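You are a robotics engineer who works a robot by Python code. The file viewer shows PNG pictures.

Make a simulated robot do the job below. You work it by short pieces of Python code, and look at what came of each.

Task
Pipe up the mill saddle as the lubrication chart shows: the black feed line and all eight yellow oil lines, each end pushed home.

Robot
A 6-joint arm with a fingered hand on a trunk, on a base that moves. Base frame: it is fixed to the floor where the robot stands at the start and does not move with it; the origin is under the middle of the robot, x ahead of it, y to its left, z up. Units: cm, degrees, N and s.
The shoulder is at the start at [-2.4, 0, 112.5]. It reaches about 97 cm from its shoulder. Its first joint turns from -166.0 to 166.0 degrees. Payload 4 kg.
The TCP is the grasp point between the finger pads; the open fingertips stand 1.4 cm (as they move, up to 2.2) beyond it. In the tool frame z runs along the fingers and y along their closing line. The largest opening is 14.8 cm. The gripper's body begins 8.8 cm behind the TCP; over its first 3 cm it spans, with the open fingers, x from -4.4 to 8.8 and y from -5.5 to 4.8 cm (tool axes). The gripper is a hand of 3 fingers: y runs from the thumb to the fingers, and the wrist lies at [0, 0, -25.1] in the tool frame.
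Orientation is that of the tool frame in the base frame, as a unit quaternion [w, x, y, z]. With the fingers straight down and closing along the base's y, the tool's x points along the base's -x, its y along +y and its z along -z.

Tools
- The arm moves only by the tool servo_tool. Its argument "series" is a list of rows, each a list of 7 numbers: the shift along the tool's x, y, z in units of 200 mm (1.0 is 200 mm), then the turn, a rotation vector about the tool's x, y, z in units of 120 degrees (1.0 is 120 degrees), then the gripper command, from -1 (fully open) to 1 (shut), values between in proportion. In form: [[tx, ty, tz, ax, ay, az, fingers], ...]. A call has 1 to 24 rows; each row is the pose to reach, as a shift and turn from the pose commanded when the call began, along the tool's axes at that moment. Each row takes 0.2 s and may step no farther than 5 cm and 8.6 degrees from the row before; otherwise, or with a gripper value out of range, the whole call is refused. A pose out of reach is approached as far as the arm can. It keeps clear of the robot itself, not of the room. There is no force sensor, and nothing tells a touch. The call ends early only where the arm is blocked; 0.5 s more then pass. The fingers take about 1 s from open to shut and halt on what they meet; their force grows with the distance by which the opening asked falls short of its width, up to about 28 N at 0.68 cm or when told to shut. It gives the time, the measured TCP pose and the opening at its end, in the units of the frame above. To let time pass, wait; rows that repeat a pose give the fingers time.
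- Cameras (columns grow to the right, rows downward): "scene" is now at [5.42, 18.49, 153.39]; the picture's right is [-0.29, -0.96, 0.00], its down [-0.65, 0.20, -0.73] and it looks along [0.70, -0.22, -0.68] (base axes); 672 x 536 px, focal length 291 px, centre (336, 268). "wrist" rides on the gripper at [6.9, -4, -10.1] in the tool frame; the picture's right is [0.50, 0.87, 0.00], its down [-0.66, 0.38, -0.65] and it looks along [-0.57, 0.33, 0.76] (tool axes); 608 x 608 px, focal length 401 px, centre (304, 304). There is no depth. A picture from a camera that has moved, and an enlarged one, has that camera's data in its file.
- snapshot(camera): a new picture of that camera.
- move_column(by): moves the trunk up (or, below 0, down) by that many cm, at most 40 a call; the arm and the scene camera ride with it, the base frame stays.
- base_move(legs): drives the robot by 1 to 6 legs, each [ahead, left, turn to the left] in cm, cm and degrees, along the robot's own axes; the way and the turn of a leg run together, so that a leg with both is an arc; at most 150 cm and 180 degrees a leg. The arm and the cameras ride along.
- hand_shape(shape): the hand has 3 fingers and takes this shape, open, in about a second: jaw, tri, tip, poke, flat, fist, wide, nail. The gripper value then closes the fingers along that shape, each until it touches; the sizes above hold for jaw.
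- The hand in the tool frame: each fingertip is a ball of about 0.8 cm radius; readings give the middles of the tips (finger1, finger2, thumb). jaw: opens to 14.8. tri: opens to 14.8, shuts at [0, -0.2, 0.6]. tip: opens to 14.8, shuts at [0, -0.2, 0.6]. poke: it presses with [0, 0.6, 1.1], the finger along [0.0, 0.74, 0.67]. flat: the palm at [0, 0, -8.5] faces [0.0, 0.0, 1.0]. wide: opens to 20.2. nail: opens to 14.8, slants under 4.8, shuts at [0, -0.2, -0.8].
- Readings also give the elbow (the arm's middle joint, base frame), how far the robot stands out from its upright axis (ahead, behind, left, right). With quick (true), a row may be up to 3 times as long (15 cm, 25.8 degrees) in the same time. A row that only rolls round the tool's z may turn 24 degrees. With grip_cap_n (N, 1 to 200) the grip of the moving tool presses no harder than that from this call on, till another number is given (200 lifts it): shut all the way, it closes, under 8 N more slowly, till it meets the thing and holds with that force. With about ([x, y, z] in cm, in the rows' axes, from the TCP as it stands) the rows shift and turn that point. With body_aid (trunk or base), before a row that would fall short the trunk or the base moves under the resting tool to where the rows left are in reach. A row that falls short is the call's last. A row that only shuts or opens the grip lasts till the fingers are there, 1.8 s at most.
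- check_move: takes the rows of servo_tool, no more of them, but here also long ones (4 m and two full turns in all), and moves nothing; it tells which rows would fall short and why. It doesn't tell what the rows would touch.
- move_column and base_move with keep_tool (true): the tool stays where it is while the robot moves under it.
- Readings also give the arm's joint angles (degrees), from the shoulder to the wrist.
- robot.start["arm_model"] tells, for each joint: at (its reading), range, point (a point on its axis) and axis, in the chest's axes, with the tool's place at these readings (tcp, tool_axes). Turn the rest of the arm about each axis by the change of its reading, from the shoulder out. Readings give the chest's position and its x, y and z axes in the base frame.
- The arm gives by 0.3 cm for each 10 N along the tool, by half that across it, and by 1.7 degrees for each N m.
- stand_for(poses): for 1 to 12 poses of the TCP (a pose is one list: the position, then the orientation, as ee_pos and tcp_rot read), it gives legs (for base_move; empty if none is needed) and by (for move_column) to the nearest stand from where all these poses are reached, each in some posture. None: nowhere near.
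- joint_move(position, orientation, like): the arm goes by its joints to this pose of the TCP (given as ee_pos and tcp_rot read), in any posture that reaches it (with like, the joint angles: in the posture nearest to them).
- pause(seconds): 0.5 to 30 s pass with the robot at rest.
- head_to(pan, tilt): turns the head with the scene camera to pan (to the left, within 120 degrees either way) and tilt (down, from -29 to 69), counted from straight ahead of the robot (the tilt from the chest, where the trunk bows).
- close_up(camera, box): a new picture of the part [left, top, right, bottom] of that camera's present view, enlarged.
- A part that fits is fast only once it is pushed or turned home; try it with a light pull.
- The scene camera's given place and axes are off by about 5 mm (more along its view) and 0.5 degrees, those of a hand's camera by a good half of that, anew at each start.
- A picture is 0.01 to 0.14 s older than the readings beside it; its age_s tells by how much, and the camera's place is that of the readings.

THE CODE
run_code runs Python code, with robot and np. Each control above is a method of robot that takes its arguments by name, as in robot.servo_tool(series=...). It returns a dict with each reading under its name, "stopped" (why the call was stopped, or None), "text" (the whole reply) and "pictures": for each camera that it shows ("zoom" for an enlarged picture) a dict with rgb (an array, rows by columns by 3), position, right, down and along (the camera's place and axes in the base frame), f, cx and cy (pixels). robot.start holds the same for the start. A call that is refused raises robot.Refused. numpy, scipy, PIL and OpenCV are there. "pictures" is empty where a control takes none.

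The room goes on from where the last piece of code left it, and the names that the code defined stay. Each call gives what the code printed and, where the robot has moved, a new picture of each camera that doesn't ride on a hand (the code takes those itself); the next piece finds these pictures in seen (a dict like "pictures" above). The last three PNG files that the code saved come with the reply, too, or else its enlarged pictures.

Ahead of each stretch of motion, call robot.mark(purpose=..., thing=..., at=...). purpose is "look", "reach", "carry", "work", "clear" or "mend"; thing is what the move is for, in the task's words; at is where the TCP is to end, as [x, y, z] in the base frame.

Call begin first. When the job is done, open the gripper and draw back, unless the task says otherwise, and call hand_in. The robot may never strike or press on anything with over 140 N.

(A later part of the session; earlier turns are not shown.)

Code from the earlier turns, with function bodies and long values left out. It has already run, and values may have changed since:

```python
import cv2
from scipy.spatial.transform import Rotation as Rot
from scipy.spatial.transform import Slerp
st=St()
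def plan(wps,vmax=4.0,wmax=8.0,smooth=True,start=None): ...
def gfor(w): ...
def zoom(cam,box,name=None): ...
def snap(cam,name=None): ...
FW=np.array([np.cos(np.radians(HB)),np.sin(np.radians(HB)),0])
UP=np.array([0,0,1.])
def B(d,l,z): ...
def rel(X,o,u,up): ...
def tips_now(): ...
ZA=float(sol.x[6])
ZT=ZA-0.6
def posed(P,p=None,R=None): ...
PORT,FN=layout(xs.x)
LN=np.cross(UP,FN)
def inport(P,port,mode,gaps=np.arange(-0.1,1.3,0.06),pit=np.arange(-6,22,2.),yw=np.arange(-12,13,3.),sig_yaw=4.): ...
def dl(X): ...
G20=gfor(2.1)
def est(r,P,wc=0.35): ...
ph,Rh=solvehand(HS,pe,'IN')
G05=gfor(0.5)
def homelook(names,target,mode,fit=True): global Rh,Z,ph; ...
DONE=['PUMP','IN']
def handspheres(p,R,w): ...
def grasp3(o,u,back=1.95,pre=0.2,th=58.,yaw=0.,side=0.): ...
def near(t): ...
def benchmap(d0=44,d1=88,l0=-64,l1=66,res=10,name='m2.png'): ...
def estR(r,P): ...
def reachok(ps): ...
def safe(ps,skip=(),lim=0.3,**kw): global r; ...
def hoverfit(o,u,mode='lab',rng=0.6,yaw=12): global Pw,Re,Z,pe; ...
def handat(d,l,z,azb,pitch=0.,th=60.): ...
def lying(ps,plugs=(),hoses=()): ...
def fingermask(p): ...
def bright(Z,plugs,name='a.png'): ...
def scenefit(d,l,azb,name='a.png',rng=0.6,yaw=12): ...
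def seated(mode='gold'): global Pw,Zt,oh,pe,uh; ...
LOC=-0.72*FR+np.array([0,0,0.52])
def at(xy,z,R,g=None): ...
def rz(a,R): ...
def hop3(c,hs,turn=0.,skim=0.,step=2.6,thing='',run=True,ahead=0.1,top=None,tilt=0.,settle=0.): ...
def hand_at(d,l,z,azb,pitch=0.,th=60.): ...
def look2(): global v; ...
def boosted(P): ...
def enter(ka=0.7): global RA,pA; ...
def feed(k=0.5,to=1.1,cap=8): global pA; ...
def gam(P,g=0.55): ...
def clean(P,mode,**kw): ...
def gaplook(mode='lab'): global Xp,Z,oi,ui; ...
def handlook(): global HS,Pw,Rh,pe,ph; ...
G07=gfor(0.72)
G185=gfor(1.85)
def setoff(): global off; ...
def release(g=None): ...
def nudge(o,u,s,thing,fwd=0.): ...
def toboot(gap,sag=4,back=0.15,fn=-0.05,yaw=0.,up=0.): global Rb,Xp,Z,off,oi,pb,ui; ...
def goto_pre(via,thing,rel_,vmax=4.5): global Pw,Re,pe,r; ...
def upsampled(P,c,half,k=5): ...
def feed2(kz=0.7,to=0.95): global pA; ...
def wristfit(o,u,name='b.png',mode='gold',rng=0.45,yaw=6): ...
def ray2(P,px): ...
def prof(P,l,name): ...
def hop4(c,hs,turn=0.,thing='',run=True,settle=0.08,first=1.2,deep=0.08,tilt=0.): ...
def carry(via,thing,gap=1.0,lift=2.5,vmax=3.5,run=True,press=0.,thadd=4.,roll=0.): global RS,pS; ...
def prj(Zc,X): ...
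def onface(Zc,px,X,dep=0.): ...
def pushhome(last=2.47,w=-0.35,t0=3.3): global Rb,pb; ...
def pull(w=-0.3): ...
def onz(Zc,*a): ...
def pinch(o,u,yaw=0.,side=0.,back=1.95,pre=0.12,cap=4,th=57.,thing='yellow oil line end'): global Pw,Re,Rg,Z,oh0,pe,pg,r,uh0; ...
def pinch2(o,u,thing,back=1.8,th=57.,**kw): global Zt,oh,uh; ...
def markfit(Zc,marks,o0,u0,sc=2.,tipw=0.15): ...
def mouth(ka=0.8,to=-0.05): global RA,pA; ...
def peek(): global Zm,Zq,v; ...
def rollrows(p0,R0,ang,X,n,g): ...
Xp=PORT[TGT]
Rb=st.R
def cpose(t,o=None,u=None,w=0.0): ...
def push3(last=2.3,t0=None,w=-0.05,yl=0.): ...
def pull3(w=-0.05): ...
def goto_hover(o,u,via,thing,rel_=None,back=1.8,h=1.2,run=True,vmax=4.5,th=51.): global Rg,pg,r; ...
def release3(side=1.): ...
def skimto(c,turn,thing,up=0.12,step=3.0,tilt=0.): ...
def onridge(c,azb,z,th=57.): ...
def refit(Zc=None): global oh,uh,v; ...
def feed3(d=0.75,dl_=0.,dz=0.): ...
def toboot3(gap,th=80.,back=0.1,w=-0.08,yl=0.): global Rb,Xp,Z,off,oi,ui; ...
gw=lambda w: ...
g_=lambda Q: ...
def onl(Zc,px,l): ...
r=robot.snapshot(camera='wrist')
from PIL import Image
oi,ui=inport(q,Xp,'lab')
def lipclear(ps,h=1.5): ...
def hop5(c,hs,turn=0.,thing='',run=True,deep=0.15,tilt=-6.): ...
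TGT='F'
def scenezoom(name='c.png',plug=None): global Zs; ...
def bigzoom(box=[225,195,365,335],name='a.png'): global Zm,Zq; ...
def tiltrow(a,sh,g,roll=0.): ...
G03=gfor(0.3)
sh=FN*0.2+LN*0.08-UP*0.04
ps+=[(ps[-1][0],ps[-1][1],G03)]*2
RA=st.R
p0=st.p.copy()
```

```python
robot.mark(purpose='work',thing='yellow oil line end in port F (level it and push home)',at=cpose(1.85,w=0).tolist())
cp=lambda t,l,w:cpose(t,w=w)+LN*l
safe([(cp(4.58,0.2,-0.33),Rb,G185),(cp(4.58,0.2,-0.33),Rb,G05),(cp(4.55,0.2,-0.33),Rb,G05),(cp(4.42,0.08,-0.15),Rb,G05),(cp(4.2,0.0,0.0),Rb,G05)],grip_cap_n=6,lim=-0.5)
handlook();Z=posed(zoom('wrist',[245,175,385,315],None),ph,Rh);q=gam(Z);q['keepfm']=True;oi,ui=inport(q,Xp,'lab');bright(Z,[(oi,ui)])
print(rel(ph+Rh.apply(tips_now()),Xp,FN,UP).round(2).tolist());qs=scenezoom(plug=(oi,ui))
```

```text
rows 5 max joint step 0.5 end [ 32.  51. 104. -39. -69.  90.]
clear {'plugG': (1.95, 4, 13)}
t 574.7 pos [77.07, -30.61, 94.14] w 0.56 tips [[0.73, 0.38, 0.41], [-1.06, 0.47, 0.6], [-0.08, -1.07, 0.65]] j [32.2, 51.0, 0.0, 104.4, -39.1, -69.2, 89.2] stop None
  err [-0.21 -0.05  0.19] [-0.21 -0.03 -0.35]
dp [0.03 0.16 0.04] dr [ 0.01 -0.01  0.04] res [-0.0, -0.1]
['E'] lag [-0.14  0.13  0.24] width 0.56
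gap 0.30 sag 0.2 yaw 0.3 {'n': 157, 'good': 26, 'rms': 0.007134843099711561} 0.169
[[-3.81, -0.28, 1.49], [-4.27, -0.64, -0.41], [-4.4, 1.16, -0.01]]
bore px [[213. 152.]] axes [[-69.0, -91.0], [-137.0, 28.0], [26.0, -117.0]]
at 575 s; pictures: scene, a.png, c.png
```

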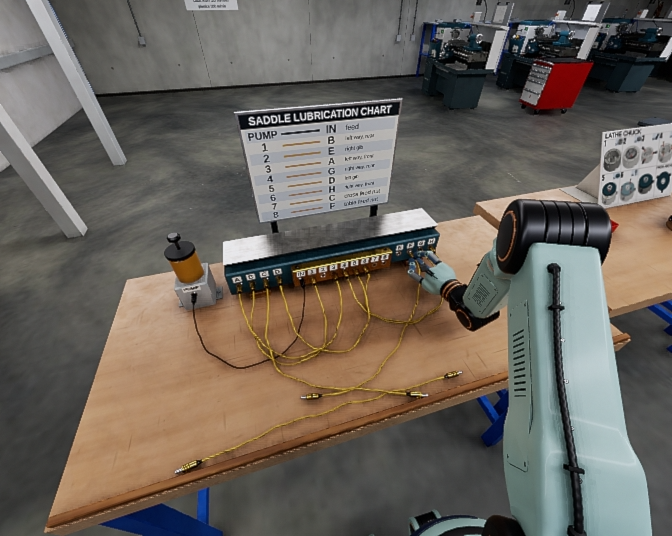

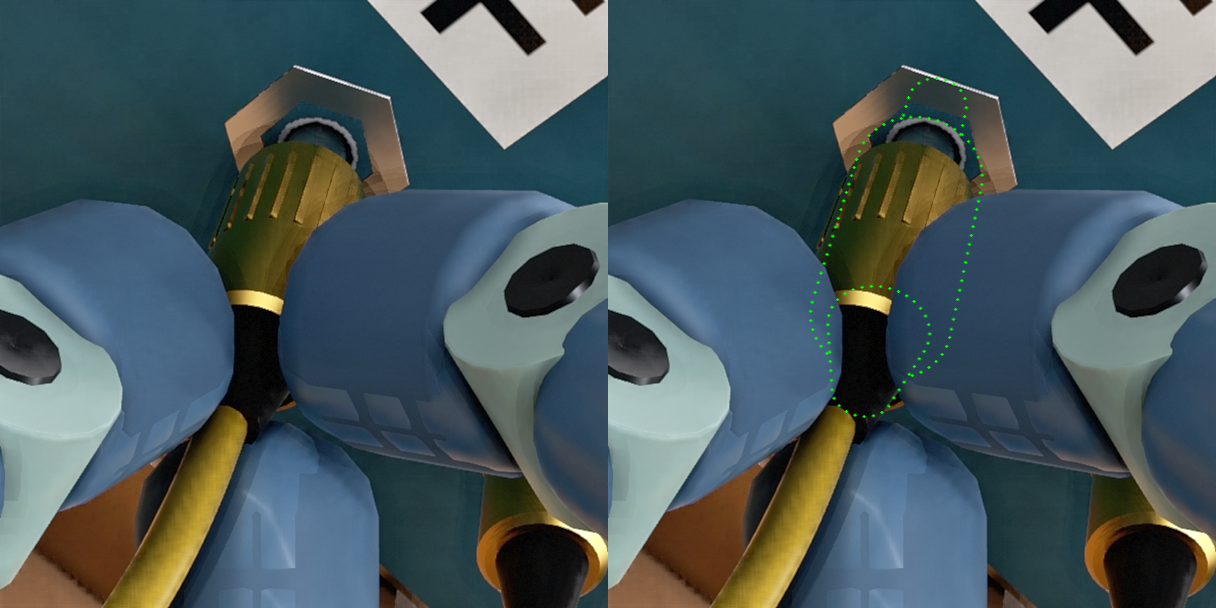

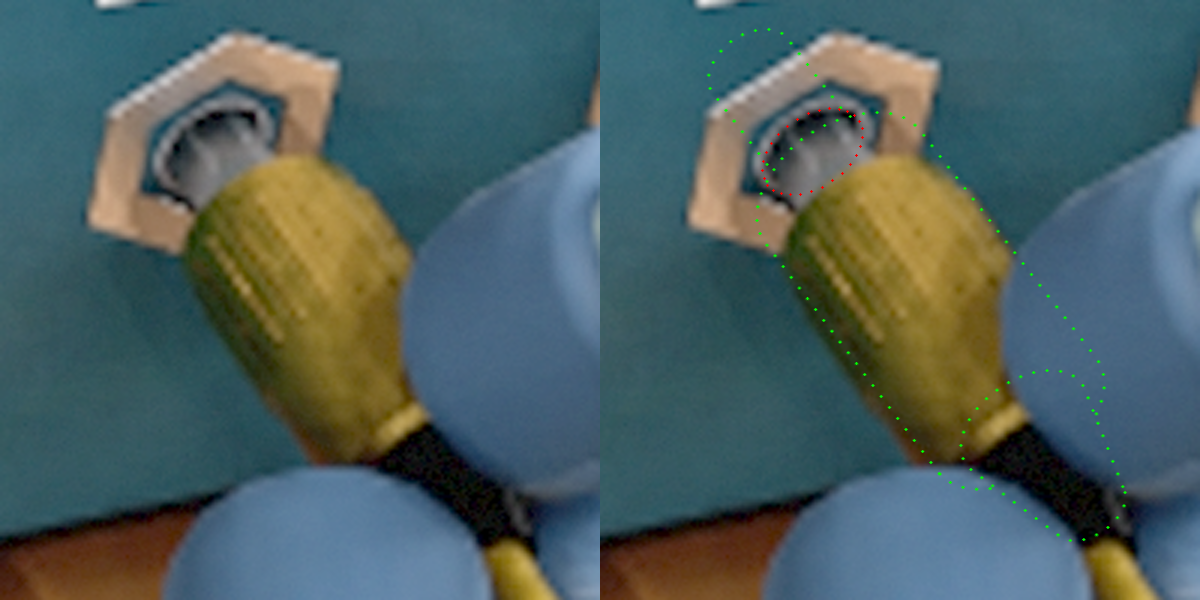

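```python
print('th',90-np.degrees(np.arccos(st.R.apply([0,0,1.])@FN)),(st.R.apply([0,0,1.])@np.c_[FN,LN,UP]).round(2))
G01=gfor(0.1)
z=Rb.apply([0,0,1.]);ax=np.cross(z,FN);ax/=np.linalg.norm(ax);ang=np.degrees(np.arccos(z@FN));Rb=Rot.from_rotvec(ax*max(0,ang-7.5),degrees=True)*Rb
off=np.c_[FN,LN,UP]@np.array([0,0.12,0.17])
p=cpose(4.3,w=0);X,rad=handspheres(p,Rb,0.5);print('lowest',(X[:,2]-rad).min()-ZT)
safe([(p,Rb,G05),(p,Rb,G01),(p,Rb,G01)],grip_cap_n=7,lim=-0.5)
handlook();Z=posed(zoom('wrist',[245,175,385,315],None),ph,Rh);bright(Z,[(Xp-FN*0.75,FN)]);print(tips_now().round(2))
print(rel(ph+Rh.apply(tips_now()),Xp,FN,UP).round(2).tolist());qs=scenezoom(plug=(Xp-FN*0.75,FN))
```

```text
th 80.00000000000003 [ 0.98  0.08 -0.15]
lowest 1.6006039478289011
rows 3 max joint step 2.6 end [ 32.  53. 104. -37. -72.  88.]
clear {'plugG': (2.03, 0, 12)}
t 576.1 pos [77.09, -30.48, 93.86] w 0.01 tips [[0.62, 0.36, 0.71], [-0.66, 0.31, 0.71], [0.03, -0.77, 0.64]] j [31.9, 52.4, 0.0, 104.4, -36.9, -72.3, 87.8] stop None
  err [-0.08  0.12  0.12] [-0.03 -0.23 -0.03]
dp [0.02 0.06 0.02] dr [ 0.   -0.01  0.02] res [-0.0, -0.0]
['E'] lag [-0.11  0.1   0.2 ] width 0.01
[[ 0.69  0.34  0.76]
 [-0.5   0.44  0.72]
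 [ 0.05 -0.77  0.71]]
[[-4.11, -0.14, 0.75], [-4.25, -0.57, -0.35], [-4.32, 0.74, -0.15]]
bore px [[211. 150.]] axes [[-69.0, -91.0], [-137.0, 28.0], [26.0, -117.0]]
at 576 s; pictures: scene, a.png, c.png
```

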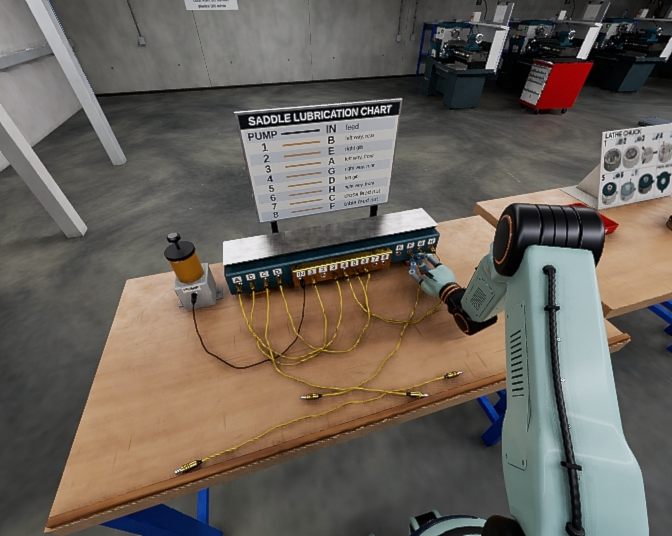

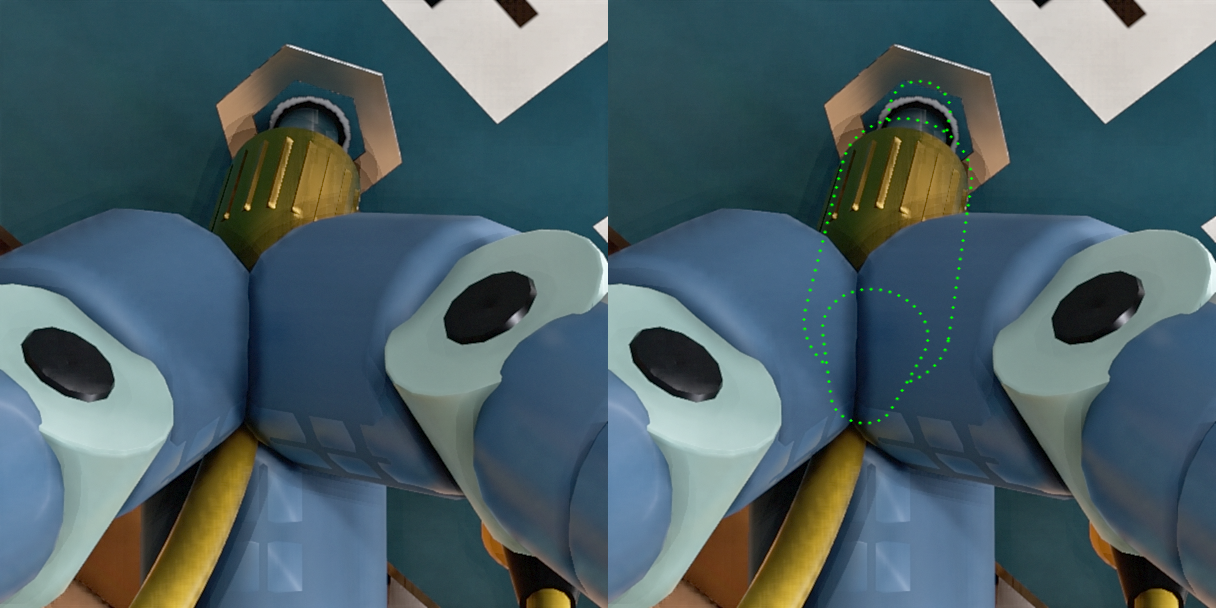

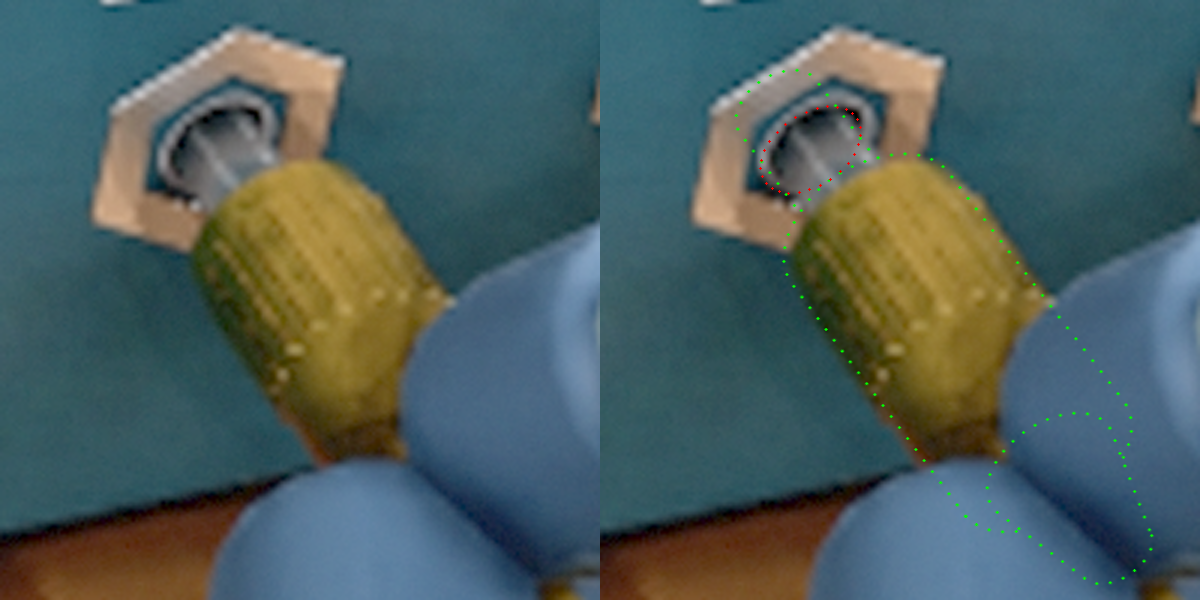

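```python
safe([(cpose(t,w=-0.03),Rb,G01) for t in (3.95,3.6,3.25,2.9)],lim=-0.5);homelook(near(TGT),TGT,'gold');bright(Z,[(Xp,FN)]);qs=scenezoom(plug=(Xp,FN))
```

```text
rows 4 max joint step 1.0 end [ 31.  53. 101. -37. -70.  89.]
clear {'plugG': (1.51, 3, 14), 'saddle': (1.97, 3, 0)}
t 577.4 pos [77.93, -30.85, 93.87] w 0.01 tips [[0.62, 0.36, 0.71], [-0.66, 0.31, 0.71], [0.03, -0.66, 0.64]] j [31.4, 52.9, 0.0, 102.5, -36.5, -70.9, 88.6] stop None
  err [-0.62 -0.07  0.16] [ 0.12 -0.26 -0.2 ]
dp [0.05 0.1  0.08] dr [ 0.02 -0.02  0.01] res [-0.0, -0.1]
['E'] lag [-0.55 -0.07  0.3 ] tips [[-3.14, -0.23, 0.85], [-3.27, -0.75, -0.35], [-3.34, 0.55, -0.05]]
bore px [[211. 152.]] axes [[-69.0, -91.0], [-137.0, 28.0], [25.0, -117.0]]
at 577 s; pictures: scene, a.png, c.png
```

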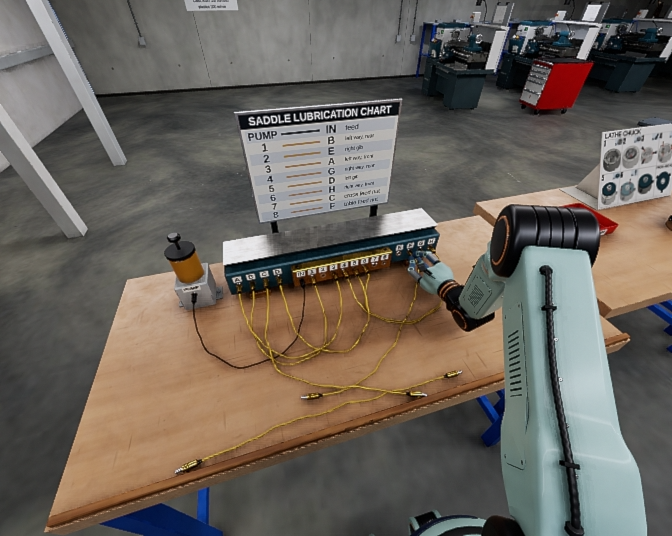

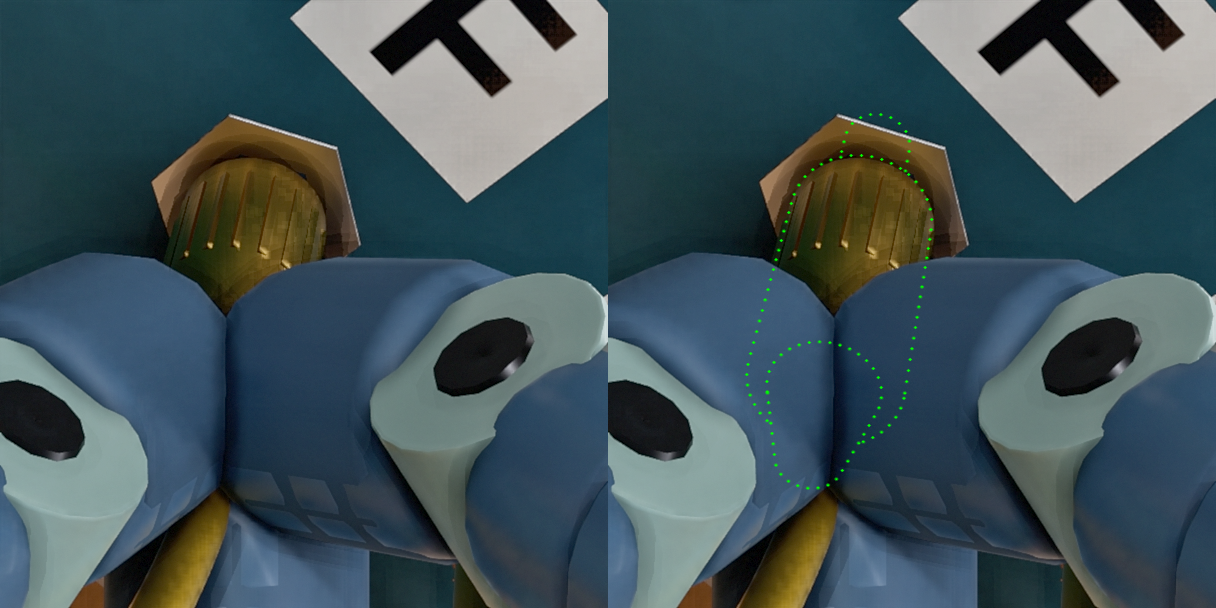

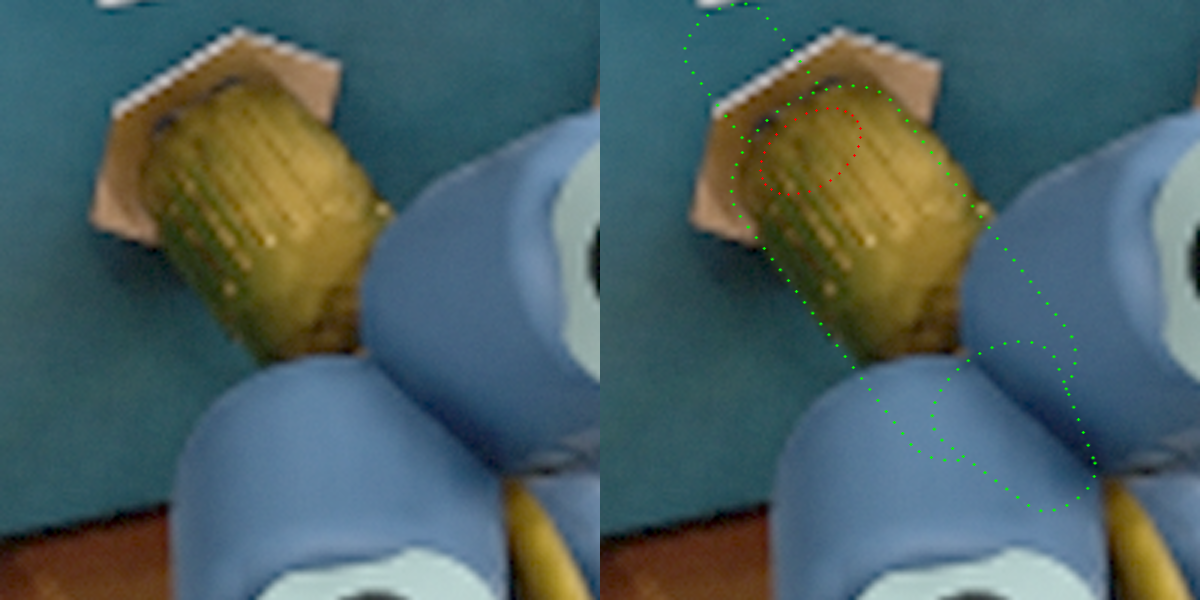

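```python
safe([(cpose(t,w=-0.08),Rb,G01) for t in (2.55,2.25)],lim=-0.5);homelook(near(TGT),TGT,'gold');bright(Z,[(Xp,FN)]);qs=scenezoom(plug=(Xp,FN))
```

```text
rows 2 max joint step 1.8 end [ 31.  54. 100. -36. -69.  89.]
clear {'saddle': (1.32, 1, 0), 'plugG': (1.35, 1, 15)}
t 578.0 pos [77.96, -30.87, 93.92] w 0.01 tips [[0.6, 0.33, 0.58], [-0.66, 0.31, 0.71], [0.03, -0.66, 0.64]] j [31.2, 53.0, 0.0, 102.2, -36.4, -70.6, 88.7] stop None
  err [-1.24 -0.01  0.26] [ 0.09 -0.21 -0.53]
dp [0.04 0.09 0.06] dr [ 0.01 -0.02  0.01] res [-0.0, -0.0]
['E'] lag [-1.11 -0.09  0.37] tips [[-3.2, -0.3, 0.82], [-3.15, -0.69, -0.28], [-3.2, 0.51, 0.02]]
bore px [[212. 150.]] axes [[-69.0, -91.0], [-137.0, 28.0], [25.0, -117.0]]
at 578 s; pictures: scene, a.png, c.png
```

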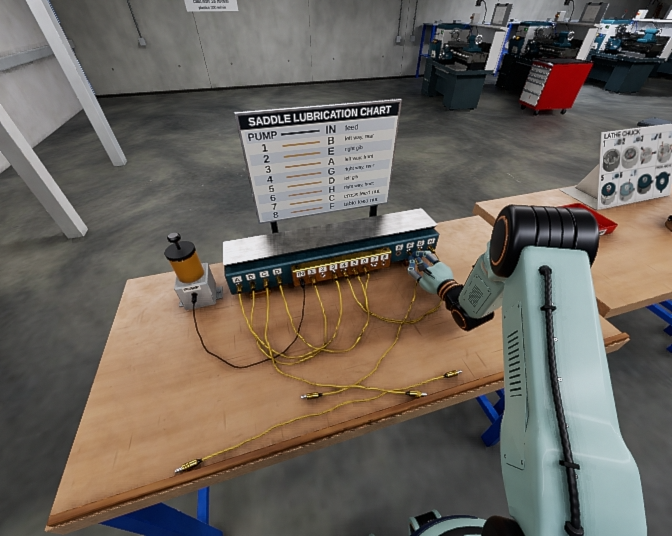

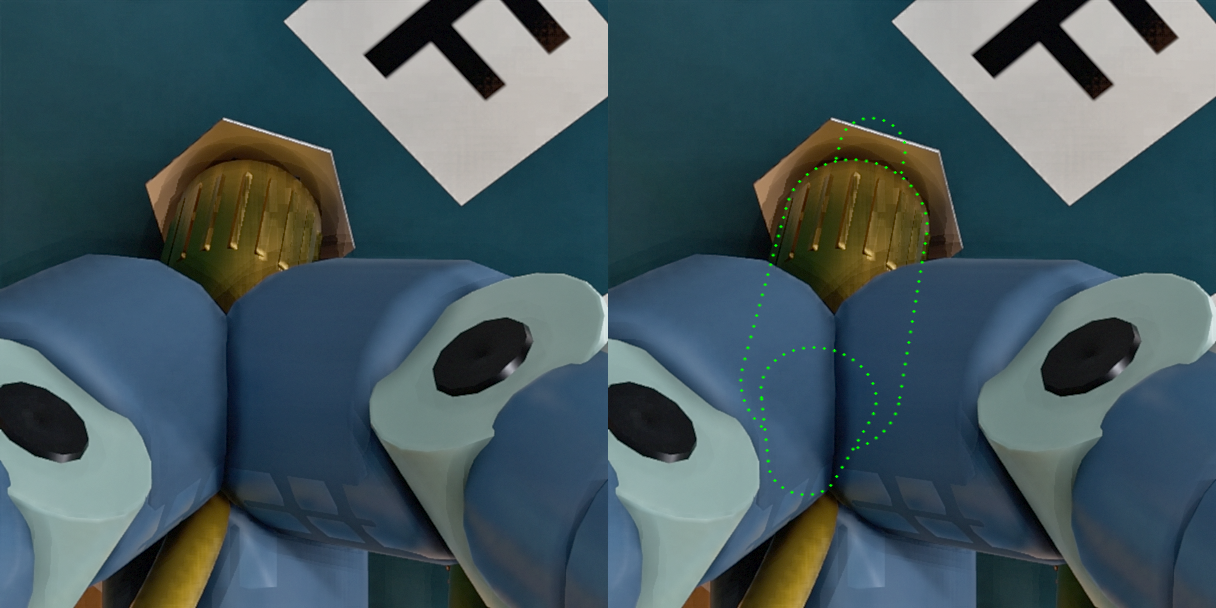

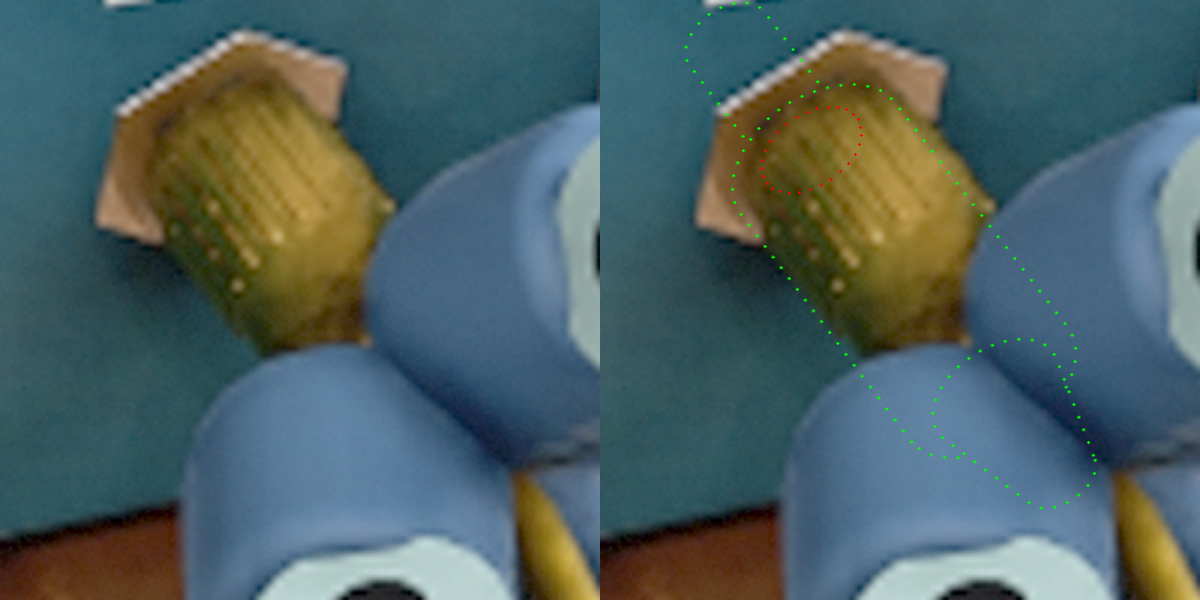

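```python
robot.mark(purpose='work',thing='yellow oil line end in port F (light pull)',at=cpose(3.7,w=0).tolist())
safe([(cpose(t,w=-0.05),Rb,G01) for t in (3.1,3.5,3.7)],lim=-0.5);homelook(near(TGT),TGT,'gold');bright(Z,[(Xp,FN)]);qs=scenezoom(plug=(Xp,FN))
```

```text
rows 3 max joint step 0.9 end [ 31.  53. 102. -37. -71.  88.]
clear {'saddle': (2.17, 0, 0), 'plugG': (1.59, 0, 14)}
t 579.1 pos [77.75, -30.68, 93.83] w 0.01 tips [[0.58, 0.44, 0.69], [-0.56, 0.35, 0.71], [0.03, -0.66, 0.64]] j [31.5, 52.8, 0.0, 103.2, -36.6, -71.7, 88.1] stop None
  err [-0.01 -0.    0.14] [ 0.04 -0.4  -0.09]
dp [0.05 0.18 0.07] dr [ 0.02 -0.02  0.04] res [-0.0, -0.1]
['E'] lag [0.05 0.12 0.27] tips [[-3.34, -0.15, 0.82], [-3.5, -0.47, -0.28], [-3.55, 0.73, -0.08]]
bore px [[213. 152.]] axes [[-69.0, -91.0], [-137.0, 28.0], [26.0, -117.0]]
at 579 s; pictures: scene, a.png, c.png
```

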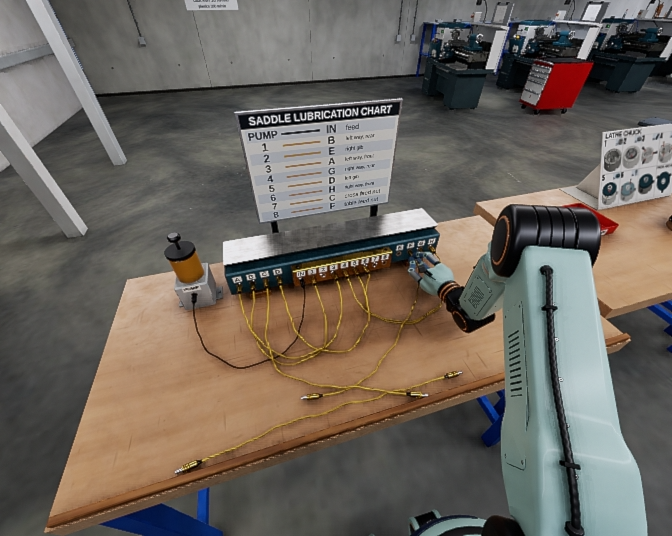

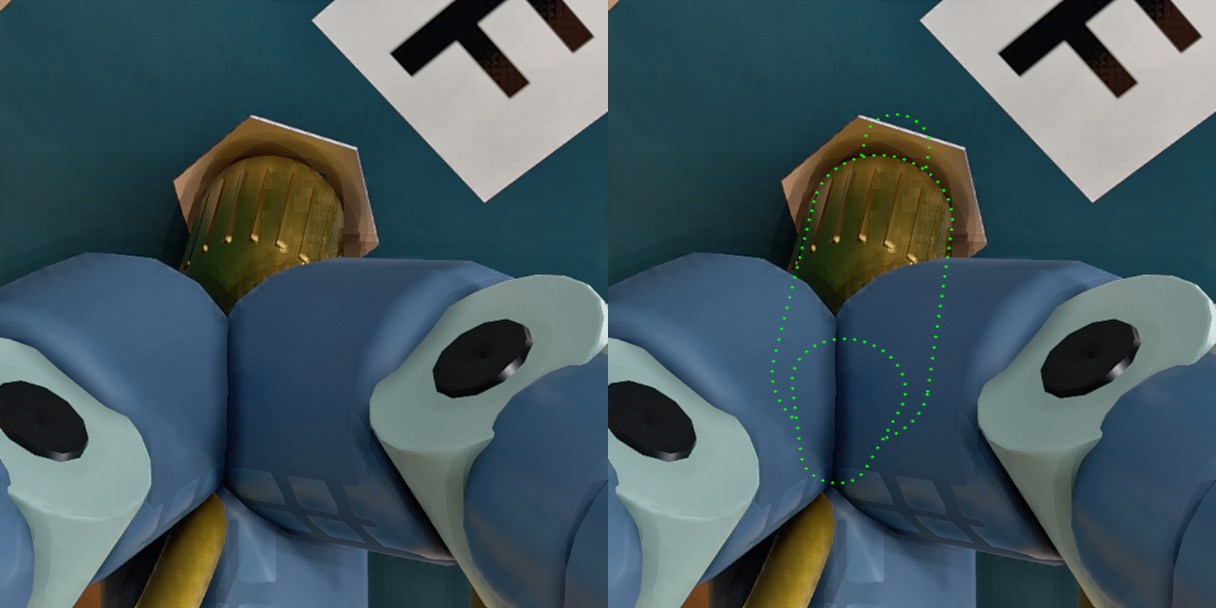

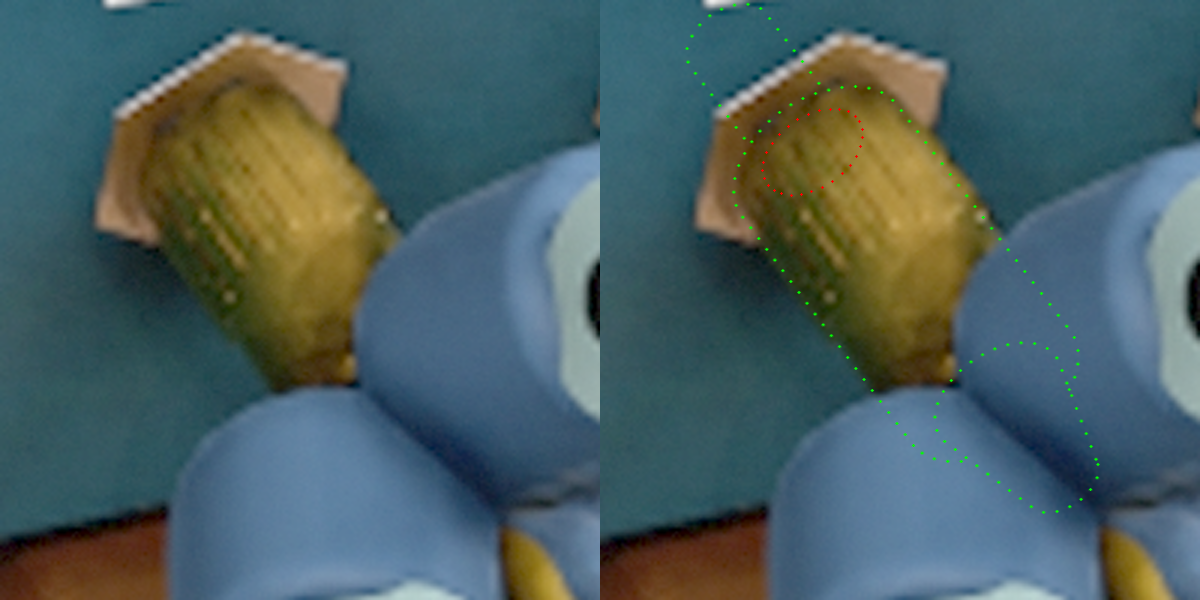

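```python
DONE.append('F');benchmap(40,75,-28,52,16)
oL2,uL2,_=scenefit(52,21.3,92,name=None,rng=1.2,yaw=20);oR3,uR3,_=scenefit(44.9,-3.6,-108,name=None,rng=1.2,yaw=20);oR1,uR1,_=scenefit(47.1,-14.4,-90,name=None,rng=1.2,yaw=20);oL1,uL1,_=scenefit(45.04,45.7,97.5,name=None)
```

```text
good [120, 65, 51, 28, 28, 21, 19, 14, 10] score 0.776
[51.59 20.62 88.64] az bench 80.8
good [88, 61, 60, 56, 54, 46, 38, 36, 27] score 0.638
[44.83 -3.83 88.64] az bench -111.4
good [101, 73, 47, 31, 29, 28, 26, 24, 21] score 0.668
[ 47.1  -14.2   88.65] az bench -90.9
good [96, 75, 73, 70, 43, 43, 36, 28, 21] score 0.666
[45.06 45.64 88.64] az bench 96.4
at 579 s; pictures: m2.png
```

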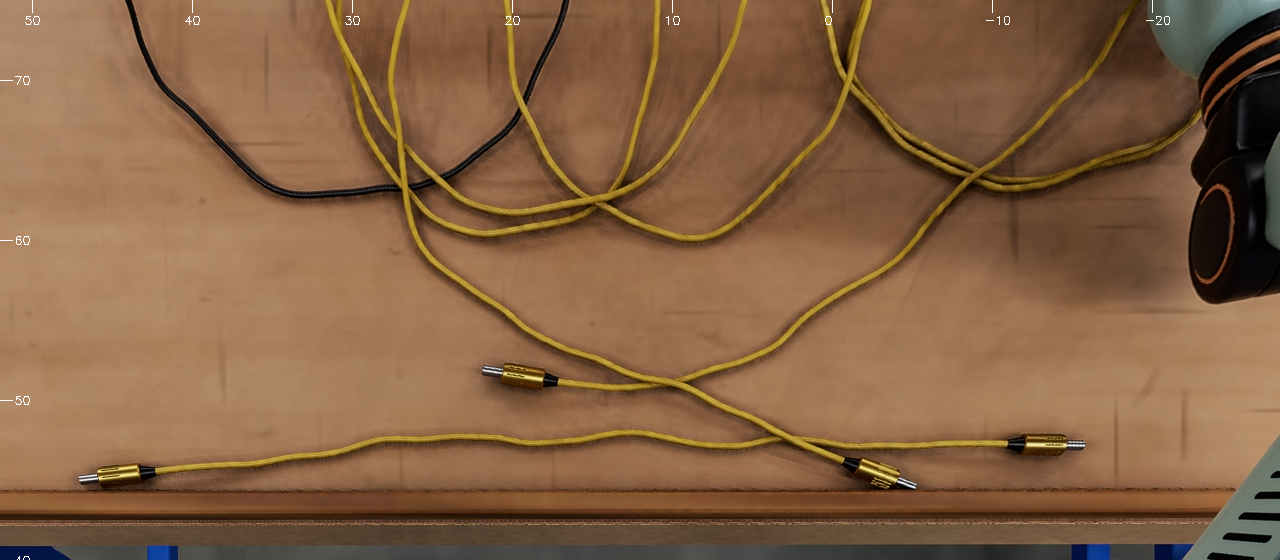

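```python
TH='right end of the last loose yellow oil line (for port E)'
o,u=oR1.copy(),uR1.copy()
u0=Rot.from_euler('z',-17,degrees=True).apply(u);o0=o-u*1.65+u0*1.65
al=goto_hover(o0,u0,[handat(64,-17,ZT+12,-55,th=62)],TH,release3(0.6),back=1.65,h=2.2,run=False,th=48);print(lipclear(al))
G23=gfor(2.3)
for dy in (-10,-17,-22):
    u_=Rot.from_euler('z',dy,degrees=True).apply(u);o_=o-u*1.65+u_*1.65;p,R=grasp3(o_,u_,back=1.65,pre=-0.3,th=48);print(dy,lipclear([(p,R,G23)]),end=' ');lying([(p,R,G23)],plugs=[(o,u),(oR3,uR3)])
for d0 in (48.8,49.3,49.8):
    u_=Rot.from_euler('z',-84,degrees=True).apply(FW);p,R=grasp3(B(d0,-12.5,ZA)+u_*1.65,u_,back=1.65,pre=0.15,th=50);print(d0,lipclear([(p,R,G20)]),end=' ');lying([(p,R,G20)],plugs=[(oR3,uR3)])
```

```text
[[32.0, 53.0, 103.0, -37.0, -72.0, 88.0], [32.0, 46.0, 110.0, -37.0, -72.0, 88.0], [29.0, 35.0, 123.0, -24.0, -65.0, 84.0], [17.0, 25.0, 133.0, 13.0, -55.0, 68.0], [5.0, 20.0, 133.0, 58.0, -50.0, 43.0], [-2.0, 21.0, 132.0, 90.0, -55.0, 39.0], [-4.0, 23.0, 130.0, 114.0, -57.0, 39.0], [-2.0, 28.0, 130.0, 121.0, -55.0, 43.0]] 15.4
rows 21 max joint step 15.4 end [ -2.  28. 130. 121. -55.  43.]
clear {'plugF': (2.46, 0, 12)}
1.41
-10 -0.05 lying {'plug0': (0.18, 0, 12), 'plug1': (2.17, 0, 19)}
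-17 0.31 lying {'plug0': (0.12, 0, 12), 'plug1': (1.88, 0, 19)}
-22 0.6 lying {'plug0': (0.07, 0, 12), 'plug1': (1.8, 0, 19)}
48.8 -0.09 lying {'plug0': (2.43, 0, 21)}
49.3 0.25 lying {'plug0': (2.47, 0, 21)}
49.8 0.67 lying {'plug0': (2.58, 0, 21)}
at 579 s; pictures: none, as the robot has not moved
```

```python
goto_hover(o0,u0,[handat(64,-17,ZT+12,-55,th=62)],TH,release3(0.6),back=1.65,h=2.2,th=48)
Pw=snap('wrist');pe=est(r,Pw);Re=estR(r,Pw);o,u=wristfit(o,u,name='b.png');print((pe-st.p).round(2))
Image.fromarray(np.asarray(Pw['rgb']).astype(np.uint8)).save('a.png')
```

```text
[[32.0, 53.0, 103.0, -37.0, -72.0, 88.0], [32.0, 46.0, 110.0, -37.0, -72.0, 88.0], [29.0, 35.0, 123.0, -24.0, -65.0, 84.0], [17.0, 25.0, 133.0, 13.0, -55.0, 68.0], [5.0, 20.0, 133.0, 58.0, -50.0, 43.0], [-2.0, 21.0, 132.0, 90.0, -55.0, 39.0], [-4.0, 23.0, 130.0, 114.0, -57.0, 39.0], [-2.0, 28.0, 130.0, 121.0, -55.0, 43.0]] 15.4
rows 21 max joint step 15.4 end [ -2.  28. 130. 121. -55.  43.]
clear {'plugF': (2.46, 0, 12)}
t 584.5 pos [45.28, -18.58, 91.96] w 2.11 tips [[1.49, 0.94, 0.59], [-1.58, 1.0, 0.58], [-0.06, -1.82, 0.53]] j [-1.8, 27.4, 0.0, 129.5, 121.0, -54.9, 42.4] stop None
  err [0.19 0.01 0.13] [ 0.09 -0.13  0.11]
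good [82, 82, 81, 79, 49, 37, 33, 30, 22] score 0.243
[ 46.95 -14.06  88.64] -90.5
[ 0.08 -0.02  0.1 ]
at 584 s; pictures: scene, b.png, a.png
```

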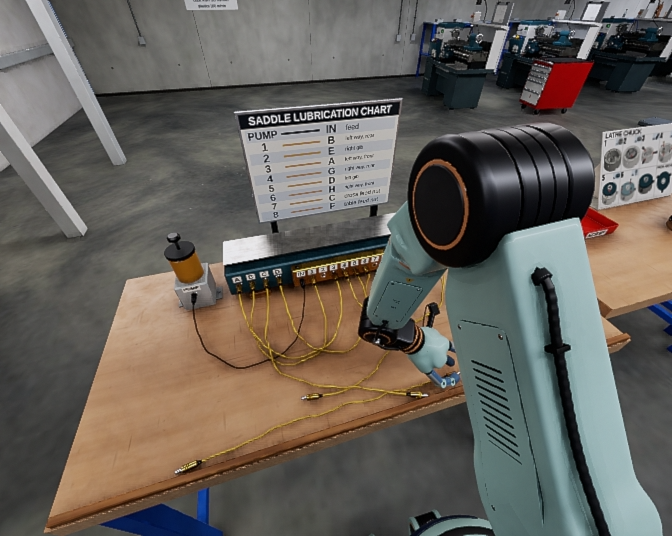

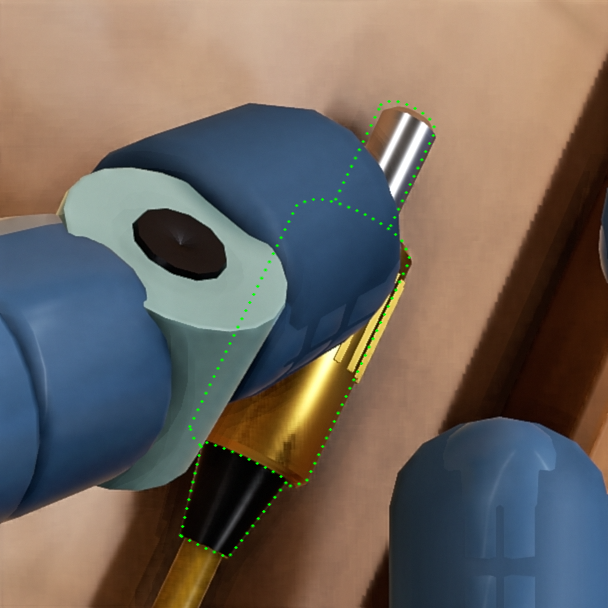

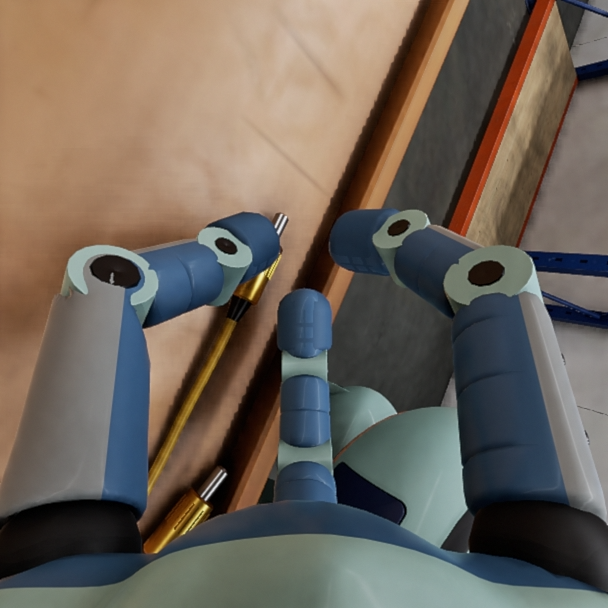

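```python
def slide(o,u,dy0,s,dy1,thing,th0=48,th1=50,fwd=0.,g=None,h=0.42,n=None,hoses=(),run=True,back=1.65):
    """come down around a lying ferrule (hand yawed dy0), push it sideways by s (left>0), end with hand yaw dy1"""
    g=g or G23;lf=np.cross(UP,u);c=o-u*back;dd=(pe-st.p)*0.6
    ua=Rot.from_euler('z',dy0,degrees=True).apply(u);ub=Rot.from_euler('z',dy1,degrees=True).apply(u);cb=c+lf*(s+0.3*np.sign(s))+u*fwd
    pa,Ra=grasp3(c+ua*back,ua,back=back,pre=0.15,th=th0);pb,Rb_=grasp3(cb+ub*back,ub,back=back,pre=0.15,th=th1)
    n=n or max(4,int(np.ceil(np.degrees((Ra.inv()*Rb_).magnitude())/6.5))+1);w=np.ones(n);w[0]=.6;w[-1]=.4;fs=np.cumsum(w)/w.sum();S=Slerp([0,1],Rot.concatenate([Ra,Rb_]))
    ps=plan([(pa+UP*1.5-dd,Ra,g),(pa+UP*h-dd,Ra,g)],vmax=2.0,smooth=False) if np.linalg.norm(st.p-pa-UP*1.5)>1.2 else [(pa+UP*1.1-dd,Ra,g),(pa+UP*h-dd,Ra,g)]
    k0=len(ps)
    for f in fs:
        R=S(f);ca=pa+Ra.apply(LOC);cb_=pb+Rb_.apply(LOC);ps.append((ca+(cb_-ca)*f-R.apply(LOC)+UP*h-dd,R,g))
    print('lip',lipclear(ps));lying(ps[:k0],plugs=[(o,u)],hoses=hoses)
    if hoses: lying(ps[k0:],hoses=hoses)
    if not run: reachok(ps);return ps
    robot.mark(purpose='reach',thing=thing+' (slide it clear for the pinch)',at=ps[-1][0].tolist());safe(ps,grip_cap_n=200)
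    return c+lf*s+u*fwd+ub*back,ub
u[2]=0;u/=np.linalg.norm(u)
ps=slide(o,u,-17,2.9,6,TH,run=False)
assert lipclear(ps)>0.1
o_,u_=slide(o,u,-17,2.9,6,TH);o,u=hoverfit(o_,u_,rng=0.8,yaw=18)
```

```text
lip 0.06
lying {'plug0': (0.13, 1, 24)}
rows 7 max joint step 6.6 end [ -5.  30. 137.  95. -51.  52.]
Traceback (most recent call last):
  File "code488", line 18, in <module>
    assert lipclear(ps)>0.1
           ^^^^^^^^^^^^^^^^
AssertionError
at 584 s; pictures: none, as the robot has not moved
```

```python
ps=slide(o,u,-19,2.9,5,TH,th0=45,th1=48,run=False);print([lipclear([p]) for p in ps])
assert lipclear(ps)>0.15
o_,u_=slide(o,u,-19,2.9,5,TH,th0=45,th1=48);o,u=hoverfit(o_,u_,rng=0.8,yaw=18)
```

```text
lip 0.22
lying {'plug0': (0.12, 1, 24)}
rows 7 max joint step 6.8 end [ -4.  29. 136.  96. -49.  50.]
[np.float64(0.5), np.float64(0.22), np.float64(0.44), np.float64(0.73), np.float64(0.93), np.float64(1.15), np.float64(1.26)]
lip 0.22
lying {'plug0': (0.12, 1, 24)}
rows 7 max joint step 6.8 end [ -4.  29. 136.  96. -49.  50.]
clear {}
t 586.4 pos [48.11, -18.99, 90.05] w 2.25 tips [[1.69, 0.91, 0.61], [-1.69, 0.86, 0.64], [-0.06, -1.82, 0.53]] j [-3.6, 28.5, 0.0, 136.6, 95.8, -48.8, 50.4] stop None
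  err [ 0.02 -0.13  0.09] [ 0.02 -0.13  0.29]
est-cmd [ 0.01 -0.03  0.08]
good [124, 122, 73, 57, 53, 50, 47, 43, 29] score 0.531
[ 50.07 -13.9   88.64] -90.4 moved [[-0.18  0.1   0.  ]]
free z [ 50.08 -13.86  88.66] pitch -2.2 125
at 586 s; pictures: scene, a.png
```

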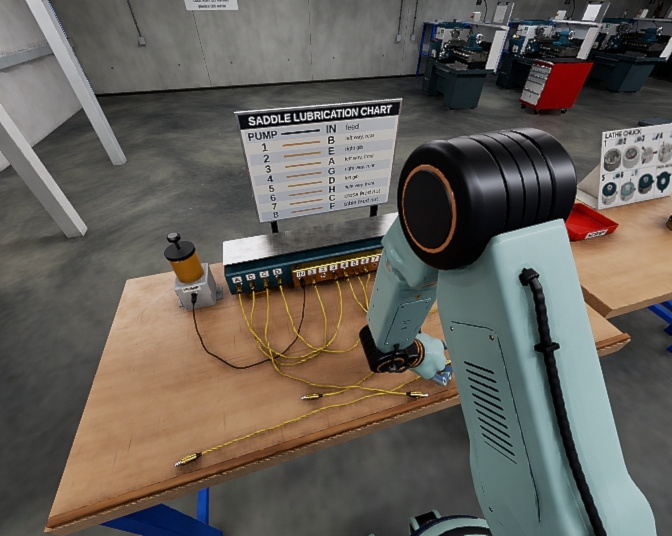

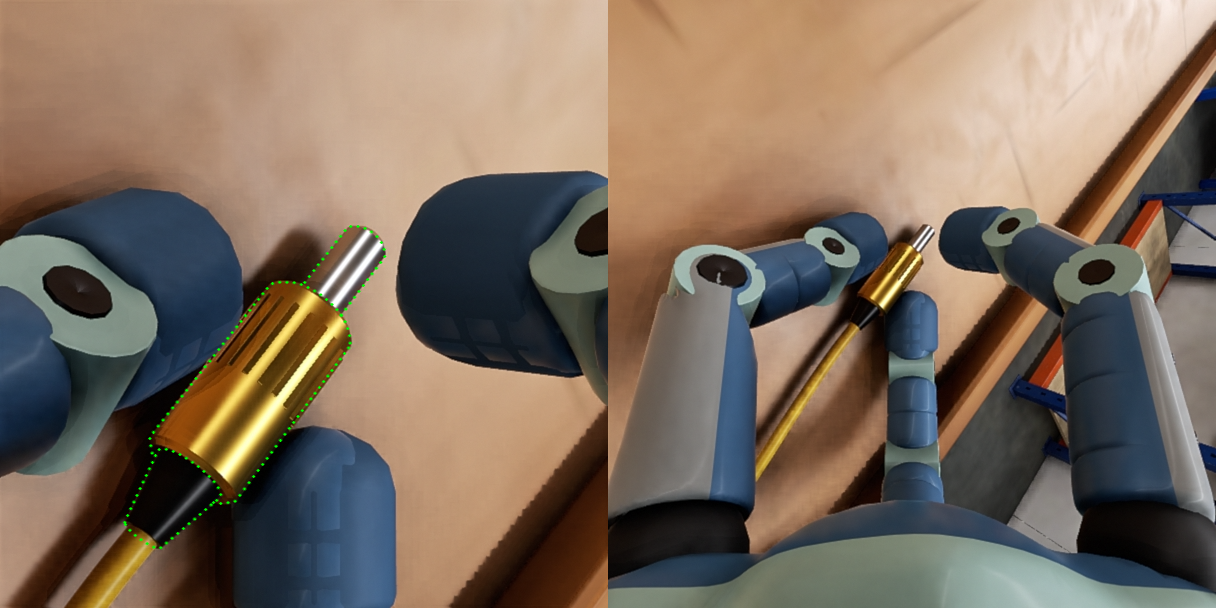

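```python
u[2]=0;u/=np.linalg.norm(u);o[2]=ZA
p_,R_=grasp3(o,u,back=1.7,pre=0.15,th=50);print(lipclear([(p_,R_,G23)]))
pinch2(o,u,TH,back=1.7,pre=0.15,th=50)
def lipview(box,name='b.png'):
    Za=posed(zoom('wrist',box,None),pe,Re);im=np.clip((np.asarray(Za['rgb'])/255.)**0.6*255,0,255).astype(np.uint8).copy()
    for d,z,col in ((43.75,0,(255,0,0)),(43.75,1.5,(0,255,0)),(42.62,1.5,(0,128,255))):
        for l in np.arange(-50,60,0.5):
            X=B(d,l,ZT+z)
            if (X-Za['position'])@Za['along']>3: x,y=prj(Za,X)[0];cv2.circle(im,(int(x),int(y)),2,col,-1)
    Image.fromarray(im).save(name);return Za
Za=lipview([310,320,450,460])
```

```text
0.75
rows 4 max joint step 3.1 end [ -5.  30. 137.  94. -51.  54.]
clear {}
t 587.6 pos [48.23, -18.38, 89.78] w 1.28 tips [[0.81, 0.38, 0.33], [-1.26, 0.81, 0.66], [-0.02, -1.16, 0.46]] j [-5.3, 30.1, 0.0, 136.9, 94.2, -50.9, 53.4] stop None
  err [0.31 0.14 0.24] [-0.18 -0.36  0.01]
lag [0.24 0.07 0.23] tips [[-0.98, 0.33, 1.68], [-1.63, -1.09, 0.28], [-1.71, 1.31, 0.38]] half 1.2 R1 0.93 swivel 0.17
s0 0.12 th,yaw,back,w,s [51.89 -1.44  1.87  0.15  0.11] {'good': 90, 'spigot': 33, 'of': 99} [90, 82, 70, 68, 66, 65]
tips rel plug [[-1.05, 0.22, 1.61], [-1.7, -1.21, 0.21], [-1.72, 1.19, 0.26]]
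width 1.28
at 588 s; pictures: scene, a.png, b.png
```

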